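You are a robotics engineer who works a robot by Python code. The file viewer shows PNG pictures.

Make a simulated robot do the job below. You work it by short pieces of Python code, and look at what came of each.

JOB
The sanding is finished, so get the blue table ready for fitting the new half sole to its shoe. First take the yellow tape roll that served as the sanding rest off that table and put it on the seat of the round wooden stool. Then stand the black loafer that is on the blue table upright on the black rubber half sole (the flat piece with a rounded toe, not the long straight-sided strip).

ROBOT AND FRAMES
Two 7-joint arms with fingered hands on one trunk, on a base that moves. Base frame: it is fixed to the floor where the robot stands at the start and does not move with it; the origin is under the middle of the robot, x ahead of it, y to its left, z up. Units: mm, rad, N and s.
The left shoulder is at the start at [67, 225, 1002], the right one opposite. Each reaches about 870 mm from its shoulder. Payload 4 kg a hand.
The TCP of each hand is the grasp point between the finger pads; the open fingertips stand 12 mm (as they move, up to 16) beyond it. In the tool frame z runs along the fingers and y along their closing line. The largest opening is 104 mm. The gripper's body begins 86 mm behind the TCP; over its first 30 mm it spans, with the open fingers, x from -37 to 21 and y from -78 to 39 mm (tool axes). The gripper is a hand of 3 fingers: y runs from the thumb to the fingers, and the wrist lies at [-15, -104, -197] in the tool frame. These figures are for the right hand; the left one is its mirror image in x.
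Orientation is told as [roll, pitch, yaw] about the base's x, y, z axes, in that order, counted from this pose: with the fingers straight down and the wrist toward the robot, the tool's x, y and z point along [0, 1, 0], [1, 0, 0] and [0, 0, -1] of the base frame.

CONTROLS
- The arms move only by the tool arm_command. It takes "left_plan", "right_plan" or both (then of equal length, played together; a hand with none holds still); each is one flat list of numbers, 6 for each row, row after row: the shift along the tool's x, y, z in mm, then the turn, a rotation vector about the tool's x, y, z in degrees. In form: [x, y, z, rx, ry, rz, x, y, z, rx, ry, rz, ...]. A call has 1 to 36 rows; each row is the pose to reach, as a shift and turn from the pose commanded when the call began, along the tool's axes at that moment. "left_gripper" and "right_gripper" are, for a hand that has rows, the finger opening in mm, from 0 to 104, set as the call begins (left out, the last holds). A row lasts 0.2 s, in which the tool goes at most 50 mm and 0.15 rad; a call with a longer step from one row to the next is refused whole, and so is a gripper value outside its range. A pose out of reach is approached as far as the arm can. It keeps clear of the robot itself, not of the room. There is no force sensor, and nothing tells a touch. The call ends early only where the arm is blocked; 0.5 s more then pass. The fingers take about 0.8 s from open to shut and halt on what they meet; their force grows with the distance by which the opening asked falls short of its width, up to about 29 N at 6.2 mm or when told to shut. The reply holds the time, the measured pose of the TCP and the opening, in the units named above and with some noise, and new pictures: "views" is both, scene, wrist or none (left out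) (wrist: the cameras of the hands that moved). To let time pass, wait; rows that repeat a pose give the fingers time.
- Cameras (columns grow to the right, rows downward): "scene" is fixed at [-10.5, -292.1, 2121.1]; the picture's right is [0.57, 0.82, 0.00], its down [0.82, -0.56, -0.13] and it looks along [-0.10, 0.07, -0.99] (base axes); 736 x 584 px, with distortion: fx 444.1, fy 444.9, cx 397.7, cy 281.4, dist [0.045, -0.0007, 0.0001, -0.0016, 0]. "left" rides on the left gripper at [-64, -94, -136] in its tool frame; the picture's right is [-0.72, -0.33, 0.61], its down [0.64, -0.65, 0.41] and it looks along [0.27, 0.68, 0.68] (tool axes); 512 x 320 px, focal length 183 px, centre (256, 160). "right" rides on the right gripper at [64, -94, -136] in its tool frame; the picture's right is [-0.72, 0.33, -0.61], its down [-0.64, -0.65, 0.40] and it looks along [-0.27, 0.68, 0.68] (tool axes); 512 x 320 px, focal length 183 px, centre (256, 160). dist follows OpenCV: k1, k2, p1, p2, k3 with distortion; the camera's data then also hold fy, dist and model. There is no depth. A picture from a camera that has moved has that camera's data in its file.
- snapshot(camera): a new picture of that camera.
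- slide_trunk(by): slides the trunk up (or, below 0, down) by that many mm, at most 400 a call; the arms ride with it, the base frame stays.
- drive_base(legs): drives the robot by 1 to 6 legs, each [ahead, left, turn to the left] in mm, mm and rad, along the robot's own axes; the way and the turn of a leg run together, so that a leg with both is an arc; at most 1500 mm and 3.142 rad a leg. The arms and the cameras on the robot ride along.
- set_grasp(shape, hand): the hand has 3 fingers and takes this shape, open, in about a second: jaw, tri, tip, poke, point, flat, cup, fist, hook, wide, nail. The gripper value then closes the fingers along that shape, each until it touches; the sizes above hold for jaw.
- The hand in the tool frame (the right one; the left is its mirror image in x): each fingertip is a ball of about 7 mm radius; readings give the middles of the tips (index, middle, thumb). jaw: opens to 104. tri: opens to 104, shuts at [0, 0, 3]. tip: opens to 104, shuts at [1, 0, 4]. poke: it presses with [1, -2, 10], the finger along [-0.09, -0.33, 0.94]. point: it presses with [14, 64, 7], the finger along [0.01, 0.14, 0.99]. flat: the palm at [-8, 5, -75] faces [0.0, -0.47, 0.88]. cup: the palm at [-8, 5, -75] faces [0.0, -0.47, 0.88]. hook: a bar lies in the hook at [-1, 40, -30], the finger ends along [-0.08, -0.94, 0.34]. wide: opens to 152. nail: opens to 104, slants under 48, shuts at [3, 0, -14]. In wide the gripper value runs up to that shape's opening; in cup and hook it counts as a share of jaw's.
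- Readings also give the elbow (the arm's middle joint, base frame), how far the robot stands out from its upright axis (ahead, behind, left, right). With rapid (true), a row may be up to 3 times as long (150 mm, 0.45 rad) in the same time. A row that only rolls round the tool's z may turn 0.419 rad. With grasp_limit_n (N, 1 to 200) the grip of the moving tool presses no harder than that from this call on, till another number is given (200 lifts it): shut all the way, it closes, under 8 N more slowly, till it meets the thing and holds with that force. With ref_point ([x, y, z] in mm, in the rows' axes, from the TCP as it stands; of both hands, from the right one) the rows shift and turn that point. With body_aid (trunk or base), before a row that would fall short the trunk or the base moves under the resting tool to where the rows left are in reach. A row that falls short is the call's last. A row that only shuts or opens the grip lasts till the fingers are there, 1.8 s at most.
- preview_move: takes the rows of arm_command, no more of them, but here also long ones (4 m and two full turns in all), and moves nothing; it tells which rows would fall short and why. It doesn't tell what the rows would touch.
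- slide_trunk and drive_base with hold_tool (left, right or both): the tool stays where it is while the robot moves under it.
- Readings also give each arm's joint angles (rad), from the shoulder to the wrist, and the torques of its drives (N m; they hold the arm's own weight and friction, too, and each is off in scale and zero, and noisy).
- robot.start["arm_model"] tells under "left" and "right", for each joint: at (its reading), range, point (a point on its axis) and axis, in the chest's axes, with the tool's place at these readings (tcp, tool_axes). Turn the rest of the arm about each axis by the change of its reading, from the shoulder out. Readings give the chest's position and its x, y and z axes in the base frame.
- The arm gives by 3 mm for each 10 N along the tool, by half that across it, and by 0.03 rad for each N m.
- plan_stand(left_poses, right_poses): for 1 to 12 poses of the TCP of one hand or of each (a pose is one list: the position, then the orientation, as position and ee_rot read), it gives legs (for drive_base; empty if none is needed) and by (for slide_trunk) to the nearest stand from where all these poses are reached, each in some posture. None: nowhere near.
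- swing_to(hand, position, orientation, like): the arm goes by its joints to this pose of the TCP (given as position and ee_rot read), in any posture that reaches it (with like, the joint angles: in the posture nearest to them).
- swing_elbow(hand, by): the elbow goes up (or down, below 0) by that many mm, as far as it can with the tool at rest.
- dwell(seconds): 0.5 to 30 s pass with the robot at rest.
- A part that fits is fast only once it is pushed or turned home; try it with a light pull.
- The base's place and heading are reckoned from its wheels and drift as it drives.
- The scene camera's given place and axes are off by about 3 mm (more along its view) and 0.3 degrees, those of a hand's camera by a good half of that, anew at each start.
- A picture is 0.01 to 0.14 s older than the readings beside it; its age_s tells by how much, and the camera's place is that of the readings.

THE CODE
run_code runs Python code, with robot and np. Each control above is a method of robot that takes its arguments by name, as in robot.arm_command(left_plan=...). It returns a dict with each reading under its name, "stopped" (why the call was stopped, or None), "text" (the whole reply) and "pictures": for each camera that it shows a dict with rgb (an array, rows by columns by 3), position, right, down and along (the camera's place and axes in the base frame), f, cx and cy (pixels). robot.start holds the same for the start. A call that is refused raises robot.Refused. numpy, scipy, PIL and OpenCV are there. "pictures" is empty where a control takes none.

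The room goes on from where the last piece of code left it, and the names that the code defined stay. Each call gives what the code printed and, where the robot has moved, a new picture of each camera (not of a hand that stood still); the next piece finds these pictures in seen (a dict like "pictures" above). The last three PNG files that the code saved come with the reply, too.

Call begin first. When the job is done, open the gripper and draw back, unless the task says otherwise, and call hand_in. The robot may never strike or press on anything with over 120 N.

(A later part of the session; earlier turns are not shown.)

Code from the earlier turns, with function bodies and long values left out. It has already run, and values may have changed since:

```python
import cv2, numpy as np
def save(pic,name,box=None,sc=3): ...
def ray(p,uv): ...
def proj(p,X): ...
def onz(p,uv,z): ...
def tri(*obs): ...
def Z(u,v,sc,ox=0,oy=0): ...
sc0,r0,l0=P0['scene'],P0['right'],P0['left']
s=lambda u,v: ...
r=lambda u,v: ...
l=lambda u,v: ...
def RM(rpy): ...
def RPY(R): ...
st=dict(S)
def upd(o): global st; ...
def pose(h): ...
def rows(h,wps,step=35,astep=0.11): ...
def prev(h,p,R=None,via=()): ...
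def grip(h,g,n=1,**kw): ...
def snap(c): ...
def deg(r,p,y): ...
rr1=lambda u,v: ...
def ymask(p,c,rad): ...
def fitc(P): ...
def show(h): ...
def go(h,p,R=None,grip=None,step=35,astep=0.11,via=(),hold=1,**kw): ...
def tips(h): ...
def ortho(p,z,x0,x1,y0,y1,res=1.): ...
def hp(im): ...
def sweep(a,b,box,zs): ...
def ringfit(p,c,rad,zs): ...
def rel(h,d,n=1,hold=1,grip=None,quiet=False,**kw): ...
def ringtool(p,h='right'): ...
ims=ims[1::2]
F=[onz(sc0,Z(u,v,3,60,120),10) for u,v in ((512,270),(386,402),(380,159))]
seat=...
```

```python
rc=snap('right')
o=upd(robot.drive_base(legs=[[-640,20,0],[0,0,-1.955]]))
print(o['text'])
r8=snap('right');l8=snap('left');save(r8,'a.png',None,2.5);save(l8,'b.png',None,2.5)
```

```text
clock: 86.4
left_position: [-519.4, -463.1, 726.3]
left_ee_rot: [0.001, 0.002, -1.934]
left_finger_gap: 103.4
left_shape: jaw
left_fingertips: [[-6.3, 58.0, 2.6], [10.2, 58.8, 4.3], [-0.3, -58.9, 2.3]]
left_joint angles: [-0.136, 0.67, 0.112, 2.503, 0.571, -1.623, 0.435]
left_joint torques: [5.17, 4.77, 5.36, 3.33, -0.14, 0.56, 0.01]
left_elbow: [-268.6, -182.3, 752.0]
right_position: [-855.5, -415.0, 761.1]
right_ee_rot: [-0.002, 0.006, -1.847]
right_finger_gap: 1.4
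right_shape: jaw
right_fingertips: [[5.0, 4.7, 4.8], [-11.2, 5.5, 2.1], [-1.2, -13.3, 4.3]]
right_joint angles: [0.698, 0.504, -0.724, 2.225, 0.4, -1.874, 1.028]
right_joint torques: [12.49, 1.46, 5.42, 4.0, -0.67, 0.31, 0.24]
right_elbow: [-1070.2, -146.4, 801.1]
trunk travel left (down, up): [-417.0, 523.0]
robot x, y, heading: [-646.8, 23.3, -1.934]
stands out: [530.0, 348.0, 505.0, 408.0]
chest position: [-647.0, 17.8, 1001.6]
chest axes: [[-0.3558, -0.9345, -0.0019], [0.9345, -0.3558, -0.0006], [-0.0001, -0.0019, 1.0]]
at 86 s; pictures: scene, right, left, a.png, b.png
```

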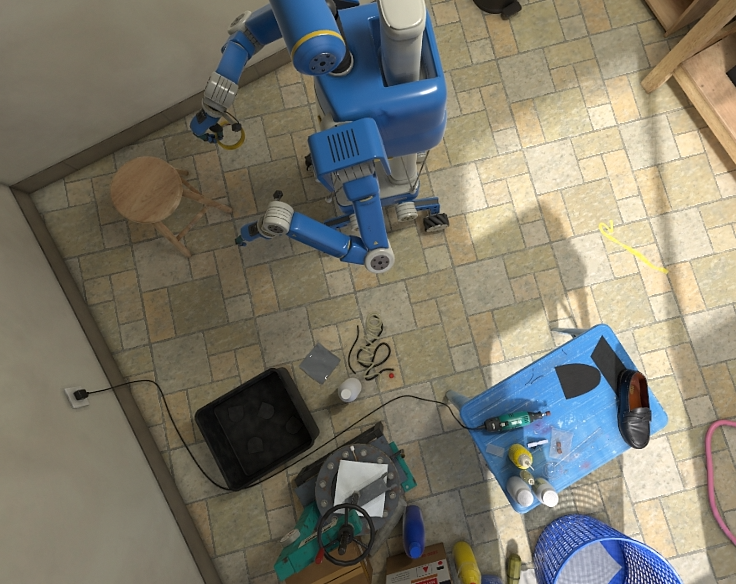

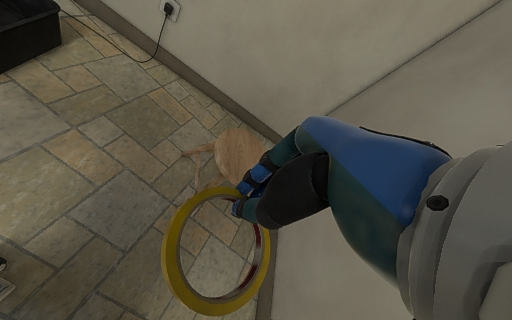

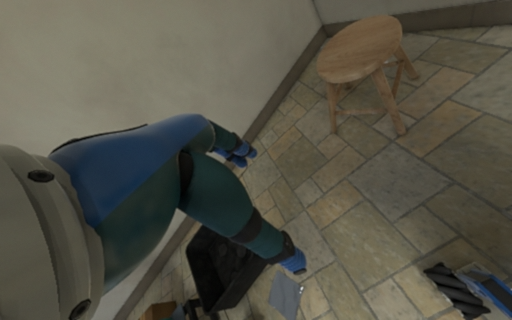

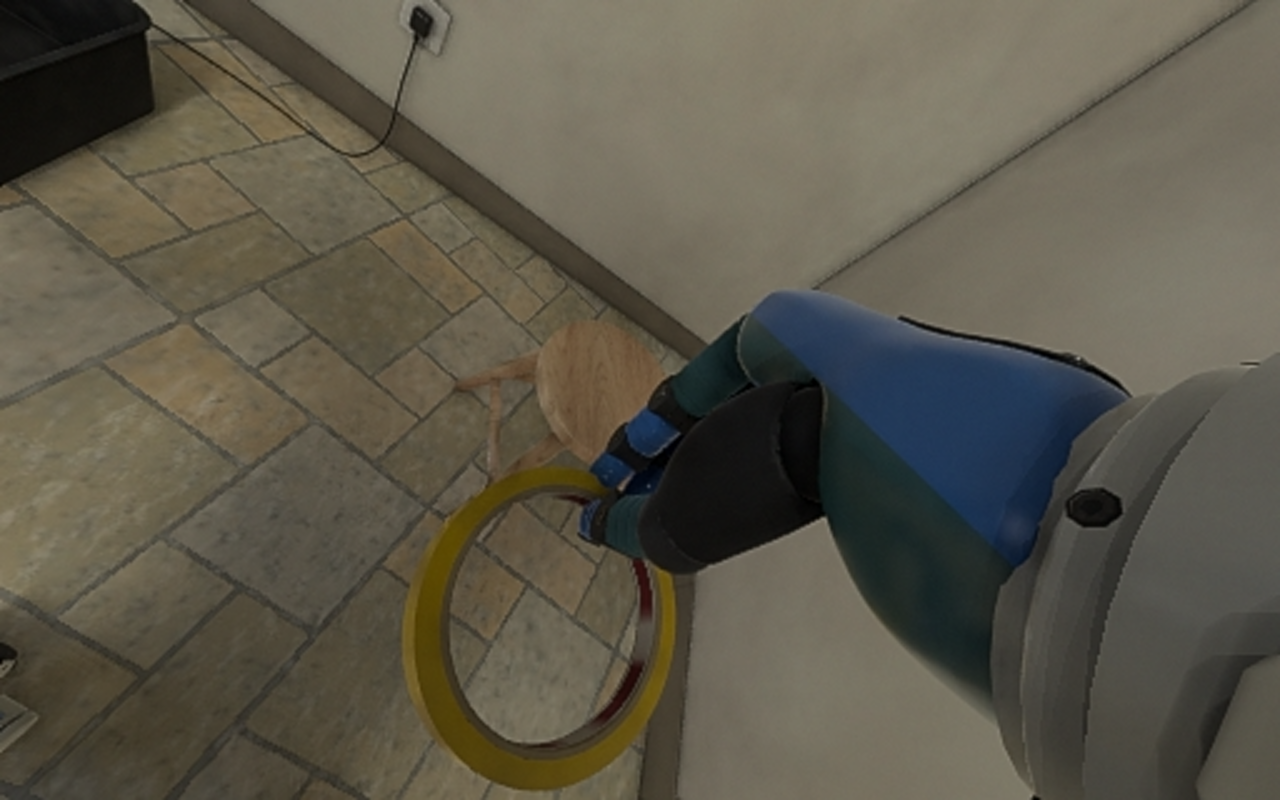

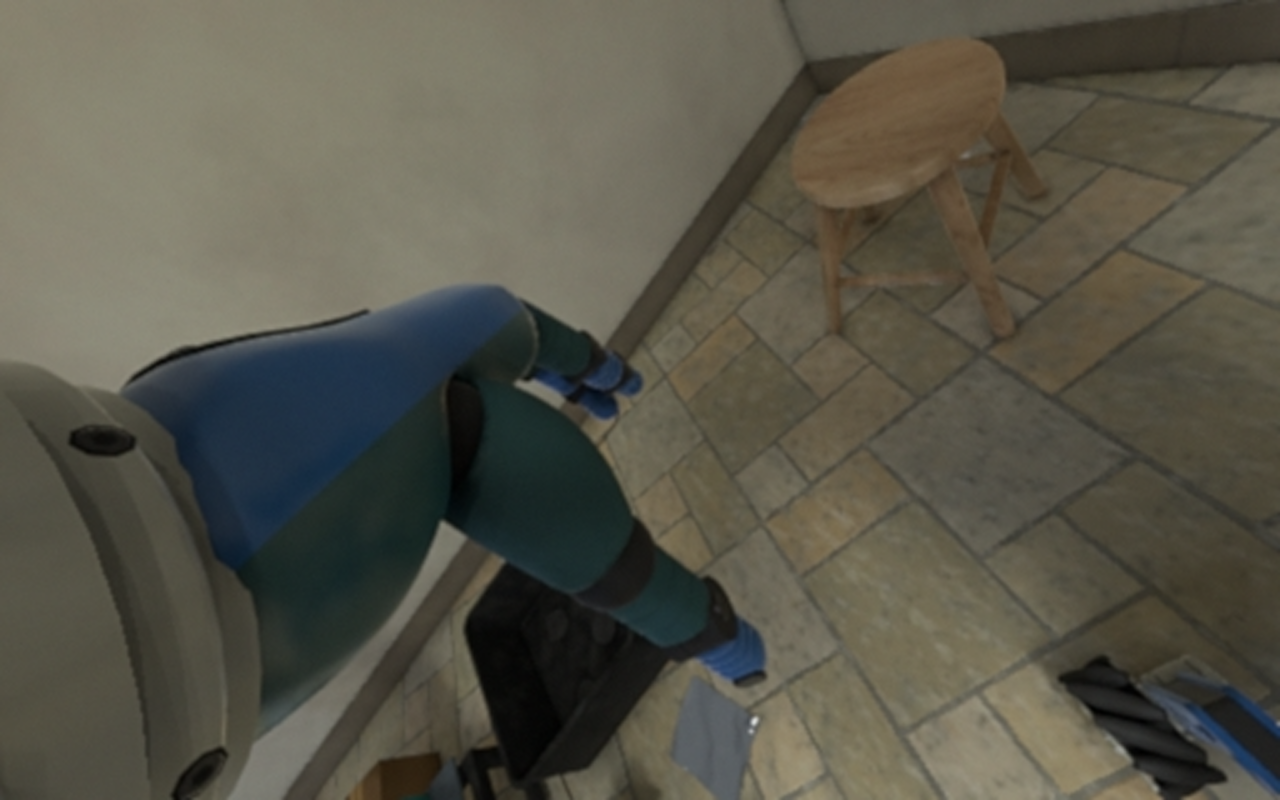

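```python
sc1=seen['scene']
seatL=[(793,165),(810,115),(860,72),(920,45),(965,39),(998,52),(1005,80),(990,115),(950,150),(900,177),(850,192),(812,190)]
seatR=[(548,345),(565,326),(590,321),(625,332),(655,358),(552,385),(565,425),(590,458)]
for z in (340,360,380,400,420):
    print(z,np.hstack(fitc(np.array([onz(sc0,Z(u,v,3,60,120),z) for u,v in seat]))),np.hstack(fitc(np.array([onz(l8,Z(u,v,2.5),z) for u,v in seatL]))),np.hstack(fitc(np.array([onz(r8,Z(u,v,2.5),z) for u,v in seatR]))))
print([onz(l8,Z(u,v,2.5),10) for u,v in ((1003,330),(835,328),(1035,190))], onz(r8,Z(458,386,2.5),10))
def tobase(P):
    x,y,h=st['robot x, y, heading'];d=np.array(P[:2])-[x,y];c,s_=np.cos(h),np.sin(h)
    return np.array([c*d[0]+s_*d[1],-s_*d[0]+c*d[1]])
print('wheel',[tobase(onz(l8,Z(u,v,2.5),50)) for u,v in ((1060,680),(1105,657))])
print('stool',tobase([-1075,-787]),[tobase(f) for f in F])
```

```text
340 [-1092.7  -796.3   136.7     1.3] [-1099.7  -816.7   140.5     3.6] [-1083.2  -809.6   138.6     4.9]
360 [-1080.6  -790.6   135.1     1.3] [-1078.4  -798.9   135.1     3.5] [-1071.9  -792.8   133.6     4.8]
380 [-1068.4  -785.    133.6     1.3] [-1057.2  -781.1   129.7     3.4] [-1060.7  -776.    128.6     4.6]
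400 [-1056.3  -779.3   132.1     1.3] [-1035.9  -763.3   124.3     3.2] [-1049.4  -759.1   123.7     4.4]
420 [-1044.1  -773.6   130.5     1.3] [-1014.6  -745.5   118.9     3.1] [-1038.1  -742.3   118.7     4.2]
[array([-978.8, -622. ,   10. ]), array([-895.6, -893.4,   10. ]), array([-1257. ,  -708.4,    10. ])] [-884.8 -883.9   10. ]
wheel [array([307.2, 227.6]), array([307.8, 173. ])]
stool [ 909.6 -112.4] [array([711.1, -84.5]), array([944.9,  81.8]), array([ 880.1, -314.2])]
at 86 s; pictures: none, as the robot has not moved
```

```python
o=upd(robot.drive_base(legs=[[290,0,0]]));print(st['robot x, y, heading'])
o=upd(robot.slide_trunk(by=-170));show('right');show('left')
hd=st['robot x, y, heading'][2];yaw=np.degrees(hd)+5
fw=np.array([np.cos(np.radians(yaw)),np.sin(np.radians(yaw)),0])
T=np.array([-1073,-788,0])+40*fw
prev('right',T+[0,0,375],deg(0,0,yaw),via=[(T+[0,0,560],None)])
l9=snap('left');r9=snap('right');save(l9,'a.png',None,2.5);save(r9,'b.png',None,2.5)
```

```text
[-750.4, -251.0, -1.946]
right [-962.5 -685.   592.4] [  -0.1    0.3 -106.2] gap 1.4 elbow [-1172.1, -412.9, 632.3] q [0.693, 0.504, -0.726, 2.224, 0.396, -1.871, 1.026]
left [-625.2 -732.3  556.1] [  -0.1    0.1 -111.2] gap 103.4 elbow [-374.5, -455.4, 584.4] q [-0.143, 0.667, 0.108, 2.501, 0.564, -1.614, 0.431]
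every row is in reach
right fingertips at the last pose, as now bent (base frame): [[-1078.0, -832.0, 369.0], [-1096.0, -828.0, 371.0], [-1080.0, -813.0, 369.0]]
at 91 s; pictures: scene, right, left, a.png, b.png
```

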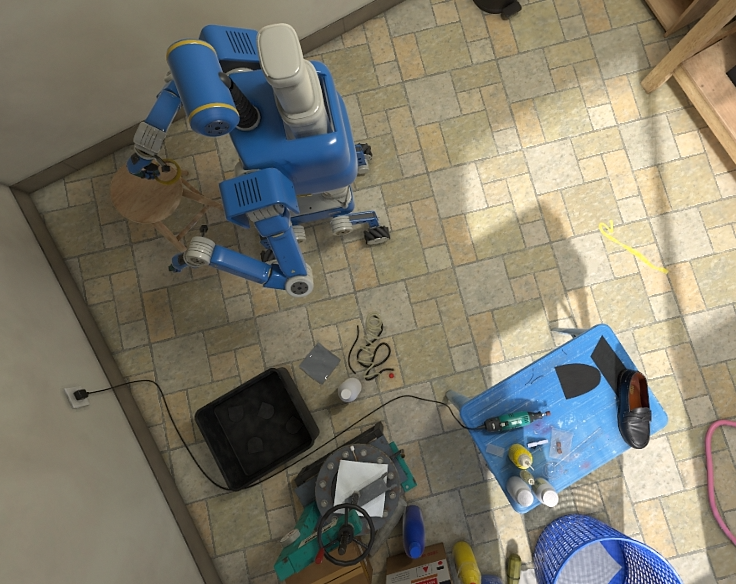

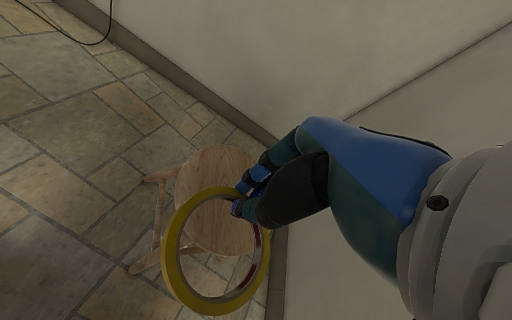

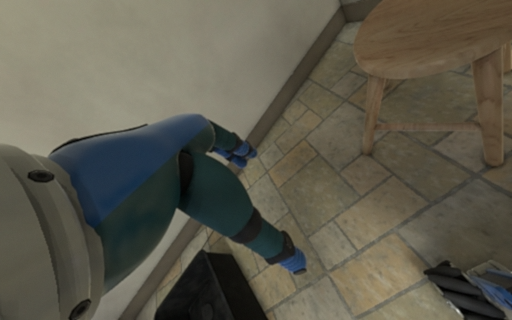

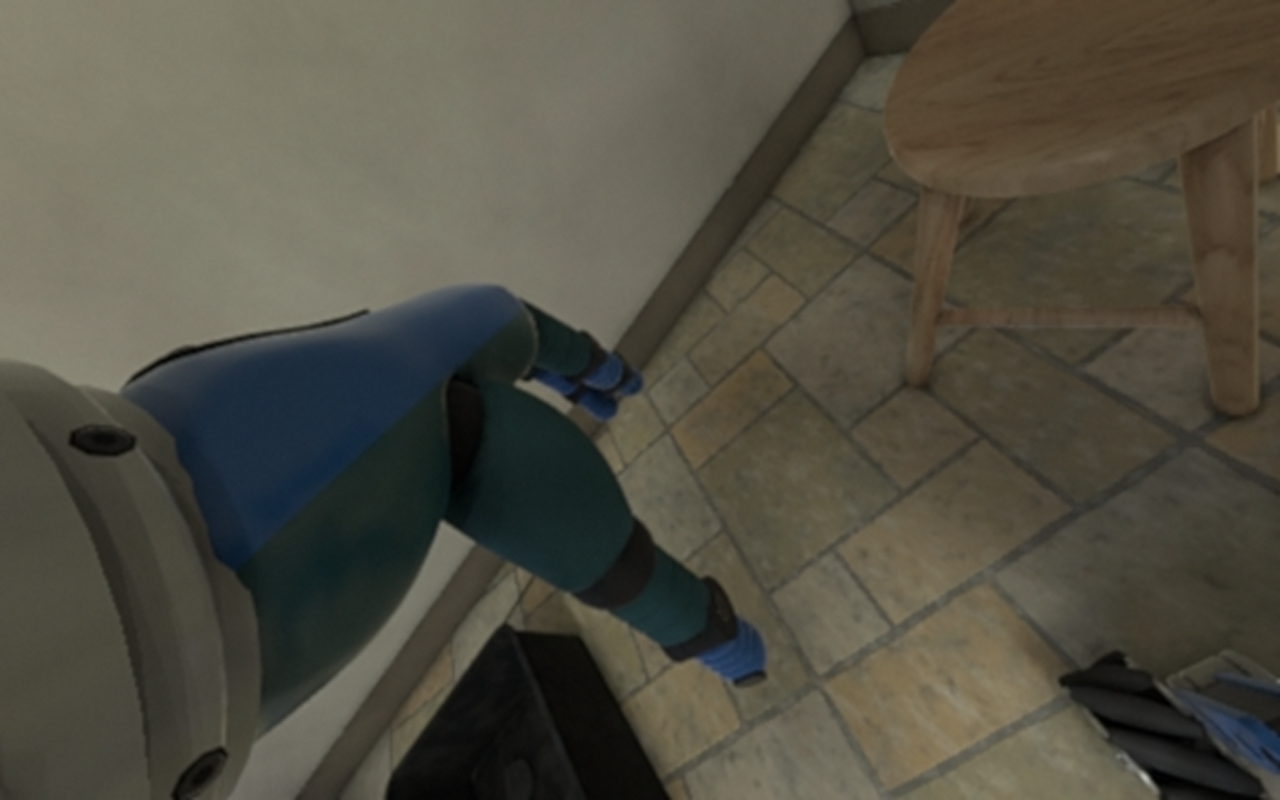

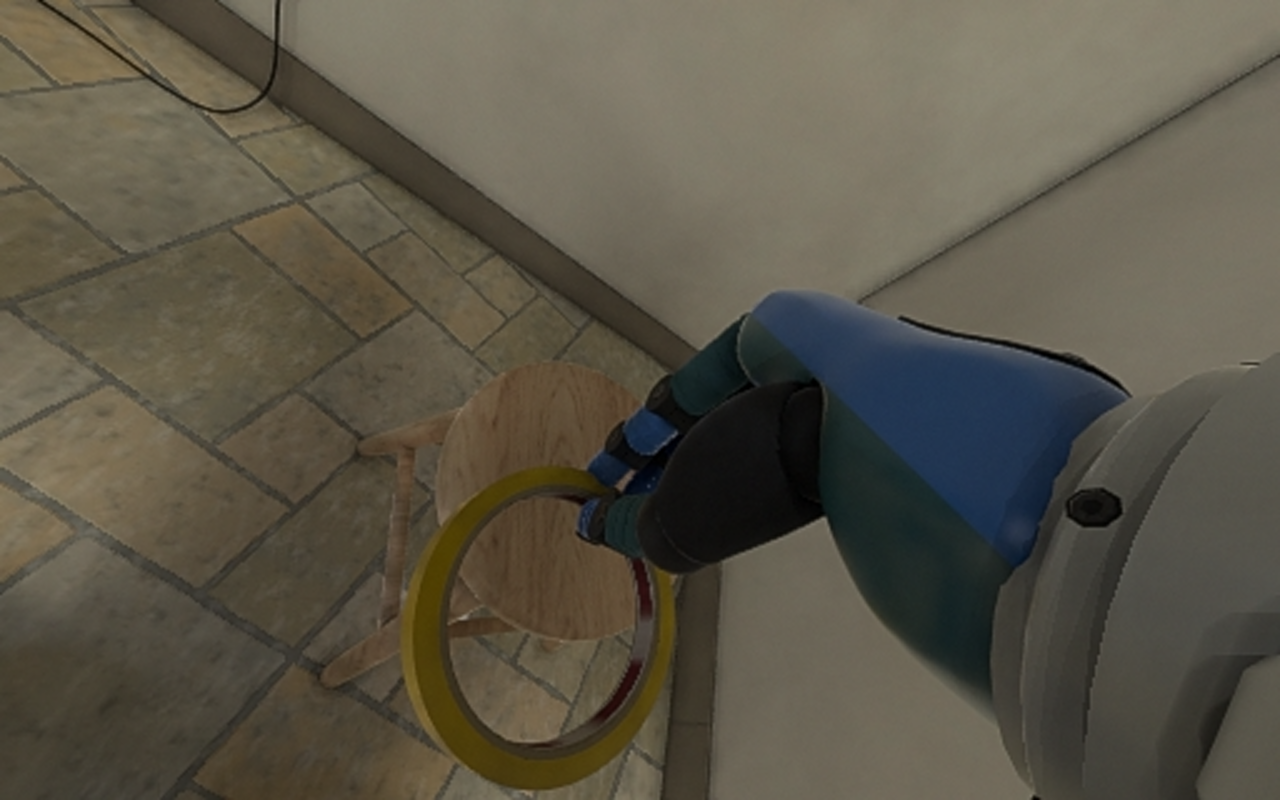

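```python
o=go('right',T+[0,0,445],deg(0,0,yaw),via=[(T+[0,0,540],None)],step=25)
r10=snap('right');save(r10,'a.png',None,2.5)
print(st['right_joint torques'],st['right_fingertips'])
```

```text
right [-1083.1  -823.5   443.8] [   0.1   -0.1 -106.2] gap 1.4 elbow [-1167.4, -411.2, 626.1] q [0.688, 0.485, -0.707, 1.47, 0.393, -1.178, 0.728]
  ERR [ 1.3  2.9 -1.2]
[14.78, 3.77, 5.9, 5.84, -0.6, 0.47, 0.26] [[6.5, 4.2, 4.3], [-11.2, 5.5, 2.1], [-0.3, -13.8, 4.1]]
at 94 s; pictures: scene, right, a.png
```

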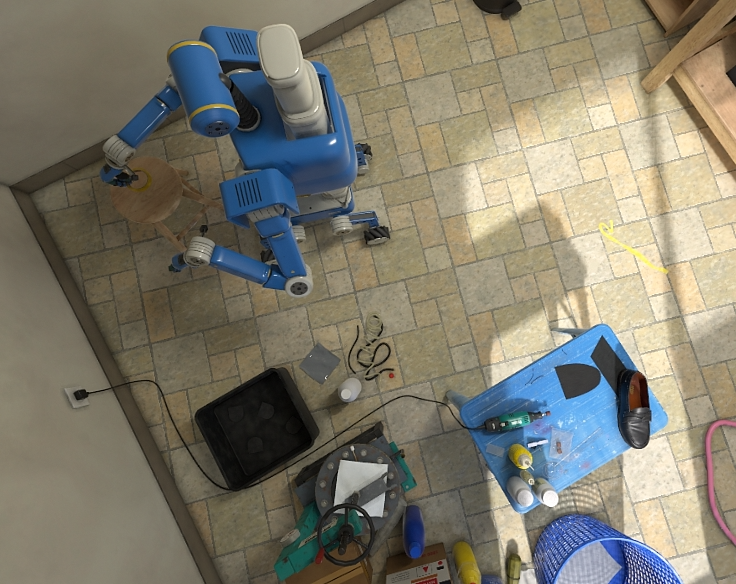

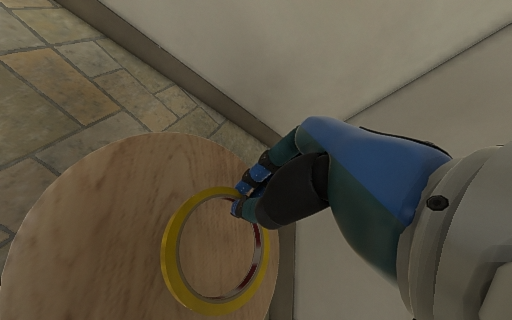

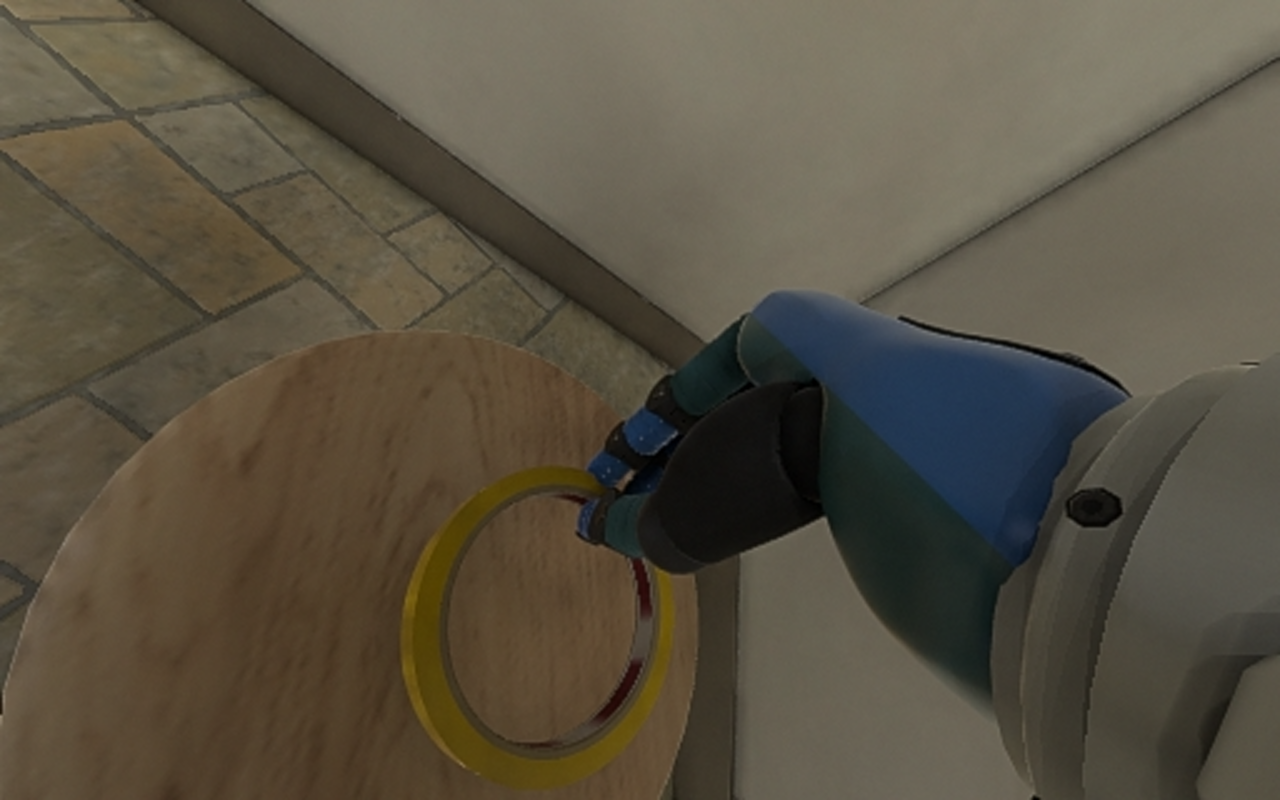

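```python
e10=[(2,715),(30,610),(100,492),(200,402),(300,351),(420,330),(500,342),(570,378),(697,640),(690,720),(665,790)]
e9=[(437,490),(445,440),(470,398),(510,370),(560,362),(605,376),(638,402),(500,617),(540,635),(590,639),(625,630)]
for z in (350,360,365,370,375,380,390):
    print(z,np.hstack(fitc(np.array([onz(r10,Z(u,v,2.5),z) for u,v in e10]))),np.hstack(fitc(np.array([onz(r9,Z(u,v,2.5),z) for u,v in e9]))))
```

```text
350 [-1073.2  -800.8   139.      0.9] [-1069.4  -799.5   137.4     1.1]
360 [-1069.8  -798.7   133.      0.9] [-1064.2  -794.6   133.7     1.1]
365 [-1068.1  -797.6   130.      0.9] [-1061.6  -792.1   131.9     1. ]
370 [-1066.4  -796.6   126.9     0.9] [-1059.   -789.6   130.1     1. ]
375 [-1064.7  -795.5   123.9     0.8] [-1056.5  -787.1   128.3     1. ]
380 [-1063.   -794.5   120.9     0.8] [-1053.9  -784.6   126.4     1. ]
390 [-1059.6  -792.4   114.8     0.8] [-1048.7  -779.6   122.8     1. ]
at 94 s; pictures: none, as the robot has not moved
```

```python
T=np.array([-1069,-795,0])+42*fw
o=go('right',T+[0,0,392],deg(0,0,yaw),step=12)
z0=st['right_position'][2];c=z0;print(st['right_joint torques'])
for i in range(12):
    rel('right',[0,0,-2]);c-=2
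    print('   cmd',round(c,1))
    if st['right_position'][2]-c>2.0: break
r11=snap('right');save(r11,'a.png',(130,130,340,320),4)
```

```text
right [-1081.6  -838.3   392. ] [   0.     0.  -106.7] gap 1.4 elbow [-1150.7, -420.8, 614.2] q [0.684, 0.407, -0.737, 1.281, 0.34, -1.042, 0.723]
  ERR [-0.7 -3.   0. ]
[16.03, 3.12, 5.16, 5.88, -0.57, 0.41, 0.26]
[-1080.9, -837.6, 389.6] [0.0, 0.0, -1.864] 1.4 [16.14, 2.72, 5.29, 5.14, -0.45, 0.47, 0.21] [[6.5, 4.2, 4.3], [-11.2, 5.5, 2.1], [-0.3, -13.8, 4.1]]
   cmd 390.0
[-1080.9, -837.3, 387.6] [0.0, -0.002, -1.862] 1.4 [15.25, 2.98, 5.35, 5.54, -0.4, 0.47, 0.19] [[6.5, 4.2, 4.3], [-11.2, 5.5, 2.1], [-0.3, -13.8, 4.1]]
   cmd 388.0
[-1081.5, -837.2, 384.8] [0.0, 0.0, -1.864] 1.4 [15.56, 3.27, 5.55, 5.66, -0.57, 0.52, 0.26] [[6.5, 4.2, 4.3], [-11.2, 5.5, 2.1], [-0.3, -13.8, 4.1]]
   cmd 386.0
[-1081.0, -836.9, 384.0] [0.0, 0.0, -1.864] 1.4 [16.3, 2.9, 5.09, 5.75, -0.5, 0.46, 0.23] [[6.5, 4.2, 4.3], [-11.2, 5.5, 2.1], [-0.3, -13.8, 4.1]]
   cmd 384.0
[-1080.6, -837.2, 381.8] [0.0, 0.0, -1.862] 1.4 [15.1, 3.58, 5.52, 5.64, -0.38, 0.5, 0.17] [[6.5, 4.2, 4.3], [-11.2, 5.5, 2.1], [-0.3, -13.8, 4.1]]
   cmd 382.0
[-1082.1, -838.5, 379.3] [0.0, 0.0, -1.864] 1.4 [15.8, 2.48, 5.29, 5.39, -0.53, 0.51, 0.22] [[6.6, 4.1, 4.1], [-11.2, 5.5, 2.1], [-0.3, -13.8, 4.1]]
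   cmd 380.0
[-1080.4, -837.0, 378.6] [0.0, 0.0, -1.862] 2.7 [15.26, 2.58, 5.16, 5.58, -0.48, 0.4, 0.26] [[6.6, 4.1, 4.1], [-11.2, 5.5, 2.1], [-0.6, -13.3, 3.4]]
   cmd 378.0
[-1081.1, -836.5, 375.8] [0.0, 0.0, -1.862] 2.9 [15.96, 3.75, 5.4, 5.21, -0.35, 0.5, 0.21] [[6.6, 4.1, 4.1], [-11.2, 5.5, 2.1], [-0.6, -13.3, 3.4]]
   cmd 376.0
[-1081.7, -836.2, 373.6] [0.0, -0.002, -1.864] 2.9 [14.86, 2.26, 4.89, 5.26, -0.46, 0.46, 0.18] [[6.6, 4.1, 4.1], [-11.2, 5.5, 2.1], [-0.6, -13.3, 3.4]]
   cmd 374.0
[-1082.2, -836.7, 372.2] [0.0, 0.0, -1.864] 3.0 [15.33, 2.37, 4.61, 4.87, -0.5, 0.53, 0.2] [[6.6, 4.1, 4.1], [-10.8, 5.2, 1.8], [-0.6, -13.3, 3.4]]
   cmd 372.0
[-1082.1, -837.2, 371.9] [0.0, -0.002, -1.864] 3.1 [14.2, 2.25, 4.36, 4.6, -0.25, 0.4, 0.22] [[6.6, 4.1, 4.1], [-10.8, 5.2, 1.8], [-0.3, -14.2, 3.2]]
   cmd 370.0
[-1082.3, -837.6, 372.4] [0.001, -0.005, -1.863] 3.0 [12.46, 2.87, 3.79, 4.26, -0.16, 0.13, 0.17] [[6.6, 4.1, 4.1], [-10.8, 5.2, 1.8], [-0.3, -14.2, 3.2]]
   cmd 368.0
at 102 s; pictures: scene, right, a.png
```

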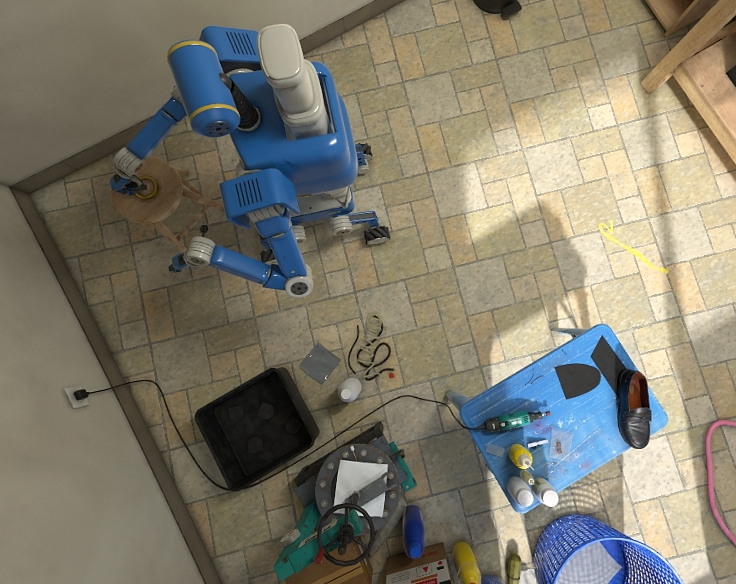

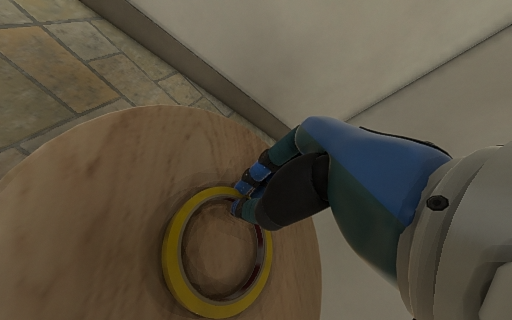

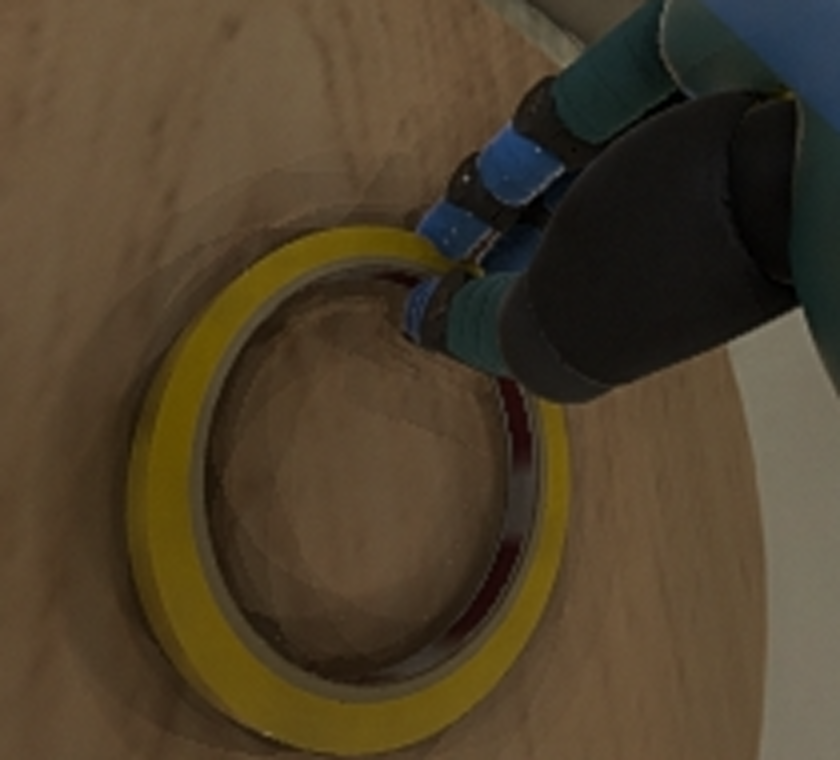

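```python
rel('right',[0,0,5])
grip('right',34,n=4)
rel('right',[0,0,40],4)
rel('right',[0,0,120],4)
r12=snap('right');save(r12,'a.png',None,2.5)
save(snap('scene'),'b.png',(80,120,260,280),5)
```

```text
[-1082.1, -837.0, 372.9] [0.001, 0.0, -1.865] 3.3 [16.03, 3.35, 5.1, 5.44, -0.38, 0.53, 0.25] [[6.6, 4.1, 4.1], [-10.8, 5.2, 1.8], [-0.3, -14.2, 3.2]]
right [-1082.2  -837.1   373.1] [   0.1    0.  -106.9] gap 33.9 elbow [-1138.6, -422.9, 613.7] q [0.674, 0.386, -0.742, 1.23, 0.321, -0.995, 0.723]
[[6.2, 23.7, 3.8], [-11.0, 23.2, 4.2], [0.3, -24.6, 2.5]]
[-1081.3, -836.8, 413.4] [0.001, -0.001, -1.865] 33.9 [15.24, 3.26, 5.82, 5.65, -0.57, 0.38, 0.28] [[6.2, 23.7, 3.8], [-11.0, 23.2, 4.2], [0.3, -24.6, 2.5]]
[-1079.3, -837.2, 533.8] [0.001, -0.001, -1.865] 33.9 [16.92, 3.54, 5.88, 4.93, -0.45, 0.47, 0.21] [[6.2, 23.7, 3.8], [-11.0, 23.2, 4.2], [0.3, -24.6, 2.5]]
at 107 s; pictures: scene, right, a.png, b.png
```

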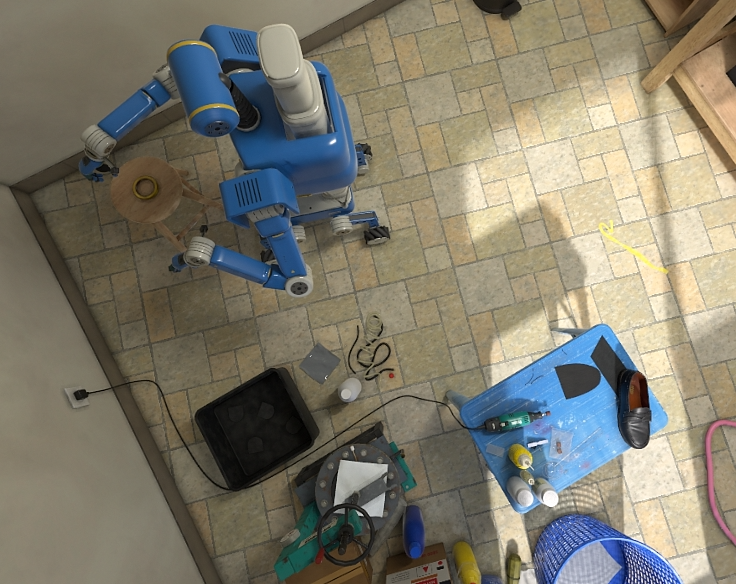

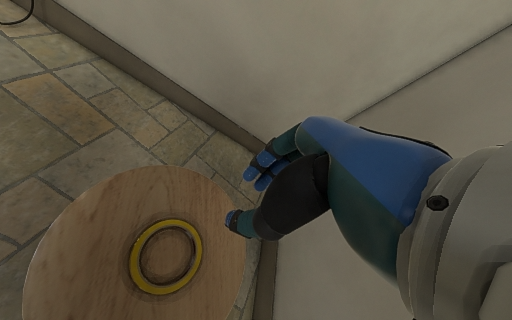

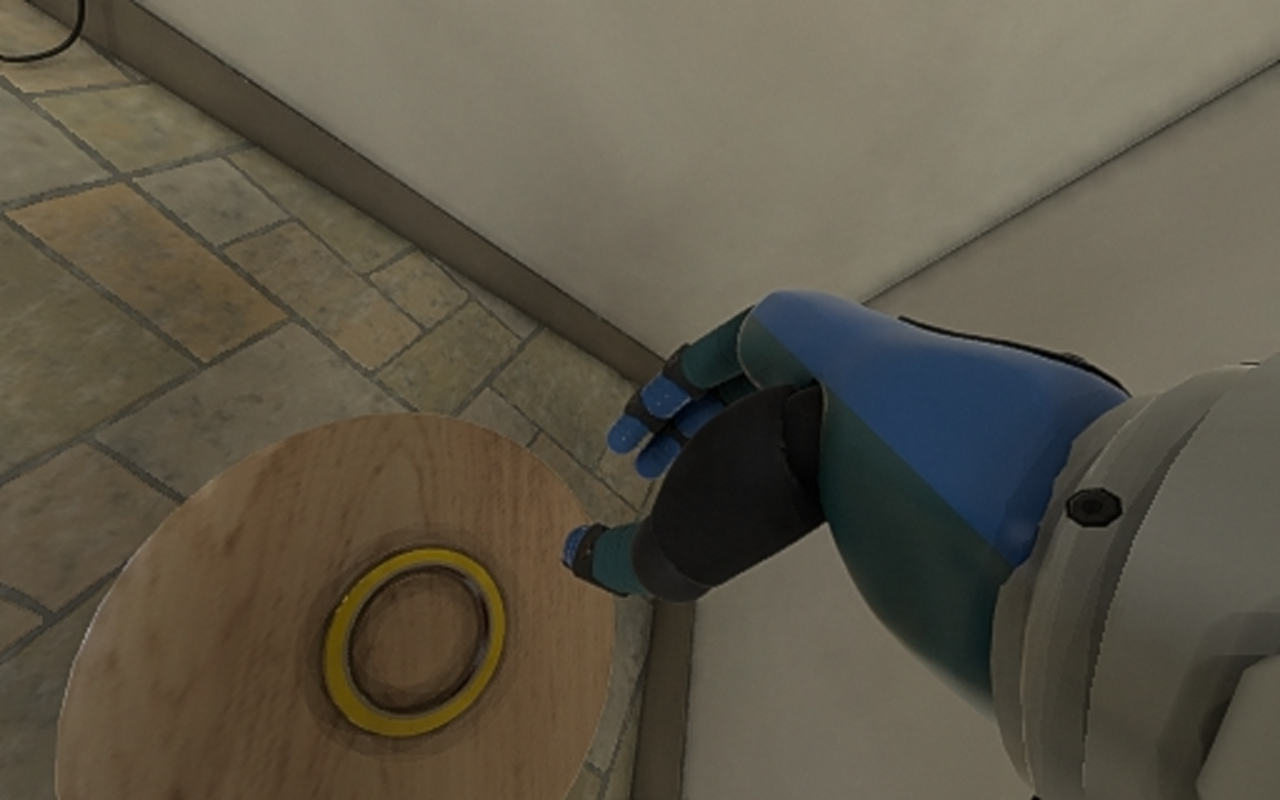

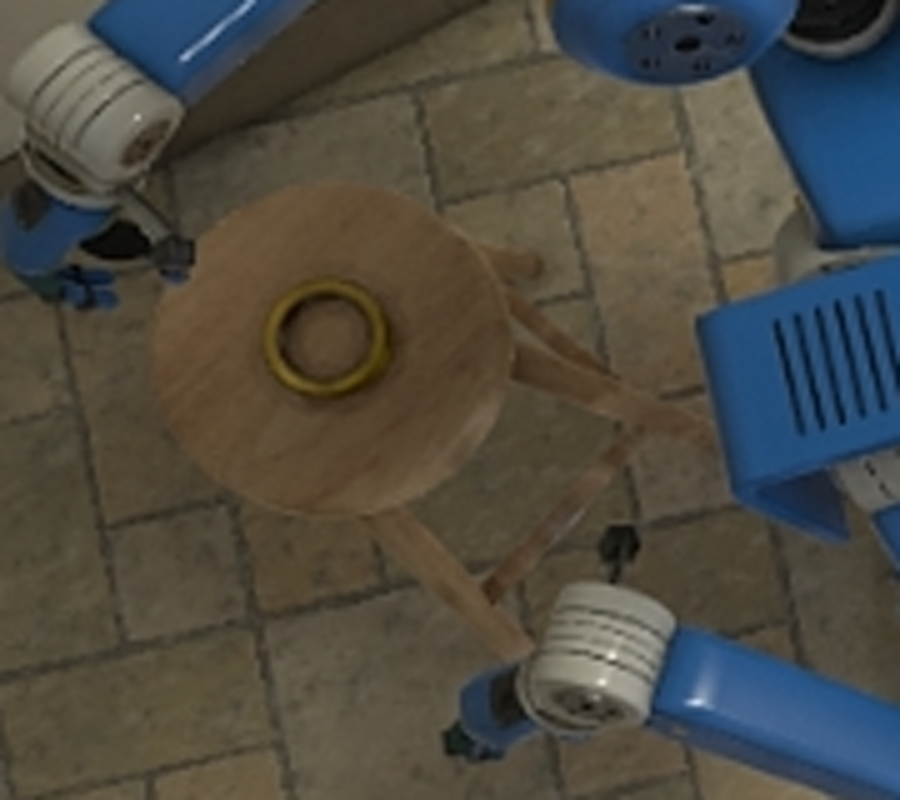

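```python
def frombase(a,l_,z):
    x,y,h=st['robot x, y, heading'];c,s_=np.cos(h),np.sin(h)
    return np.array([x+c*a-s_*l_,y+s_*a+c*l_,z])
o=go('right',frombase(480,-100,610),deg(0,0,np.degrees(hd)),grip=104,grasp_limit_n=200)
o=upd(robot.slide_trunk(by=190));show('right');show('left')
o=upd(robot.drive_base(legs=[[-300,0,0],[0,0,-st['robot x, y, heading'][2]]]));print(st['robot x, y, heading'])
print('table feet',onz(sc1,(552,331),0),onz(sc1,(449,393),0))
save(sc1,'a.png',(430,300,700,540),4)
```

```text
right [-1020.   -660.6   607.8] [  -0.2   -0.2 -111.4] gap 99.0 elbow [-1203.6, -379.3, 639.6] q [0.637, 0.634, -0.597, 2.32, 0.468, -1.909, 1.031]
right [-1020.1  -661.4   798. ] [  -0.1    0.1 -111.4] gap 99.0 elbow [-1206.4, -380.1, 827.7] q [0.639, 0.632, -0.593, 2.318, 0.473, -1.911, 1.03]
left [-625.2 -733.7  743.9] [  -0.1    0.3 -111.4] gap 103.4 elbow [-372.6, -460.5, 773.4] q [-0.136, 0.67, 0.113, 2.505, 0.572, -1.625, 0.436]
[-639.9, 29.5, -0.034]
table feet [375.1 328.    0. ] [ 333.9 -238.7    0. ]
at 118 s; pictures: scene, right, left, a.png
```

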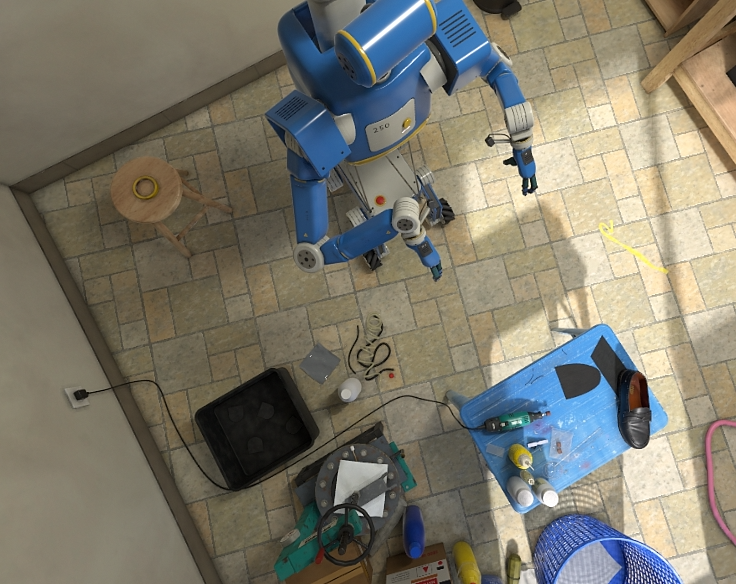

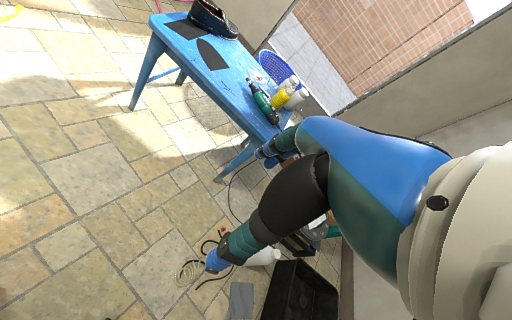

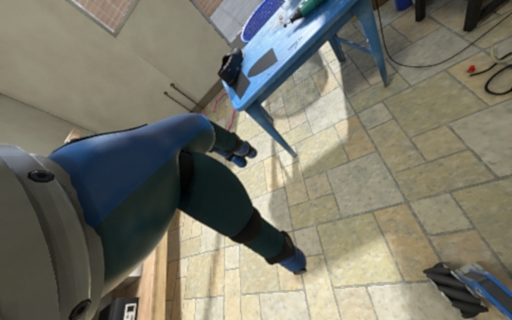

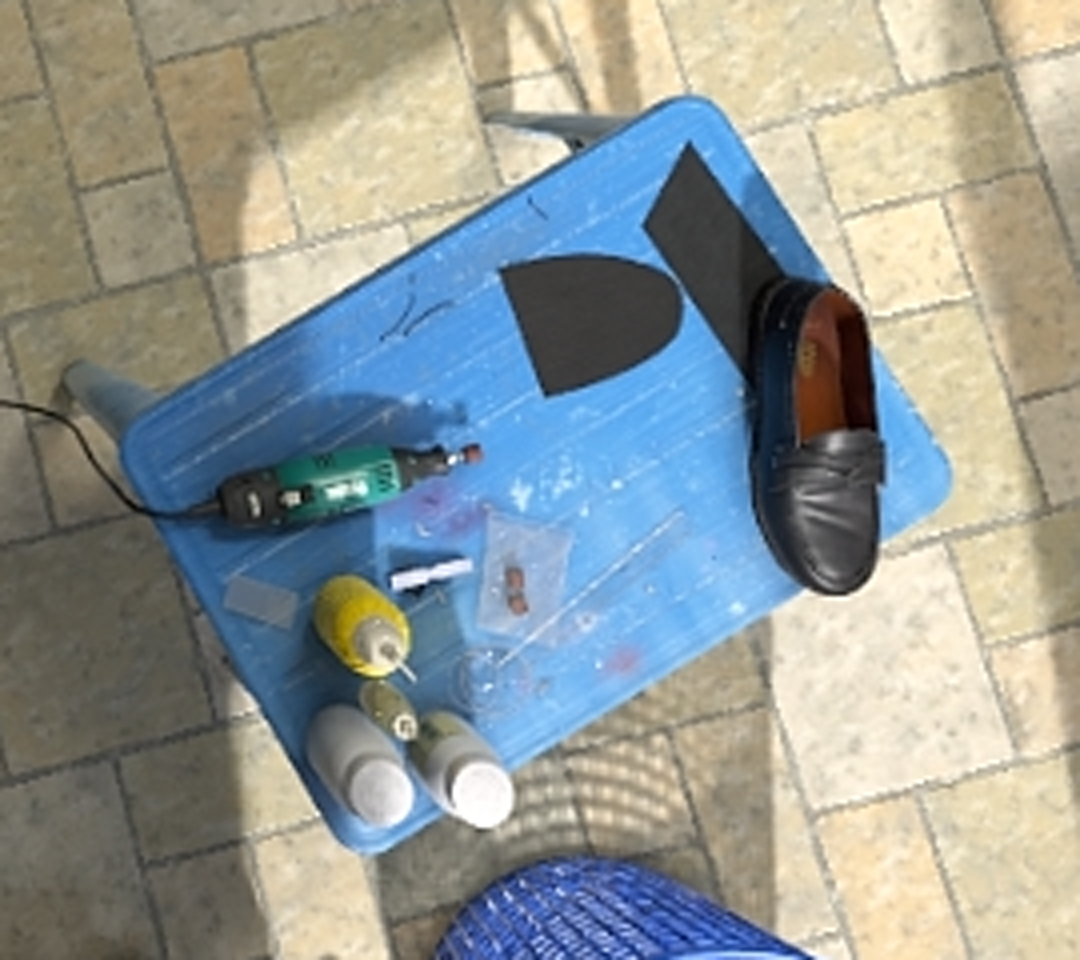

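```python
def drive_to(x,y,h):
    d=tobase([x,y]);dh=h-st['robot x, y, heading'][2]
    o=upd(robot.drive_base(legs=[[float(d[0]),float(d[1]),float(dh)]]));print(st['robot x, y, heading']);return o
o=upd(robot.drive_base(legs=[[0,0,0.034]]));print(st['robot x, y, heading'])
drive_to(-25,50,0)
show('right');show('left')
rA=snap('right');lA=snap('left');save(rA,'a.png',None,2.5);save(lA,'b.png',None,2.5)
```

```text
[-637.2, 31.3, -0.004]
[-20.8, 46.8, -0.008]
right [459.3 -58.9 798.2] [-0.2  0.  -0.5] gap 99.0 elbow [263.0, -332.2, 827.2] q [0.641, 0.63, -0.593, 2.318, 0.471, -1.911, 1.031]
left [388.2 333.5 745.6] [ 0.   0.2 -0.7] gap 103.4 elbow [44.9, 474.9, 772.7] q [-0.134, 0.672, 0.115, 2.505, 0.574, -1.627, 0.436]
at 123 s; pictures: scene, right, left, a.png, b.png
```

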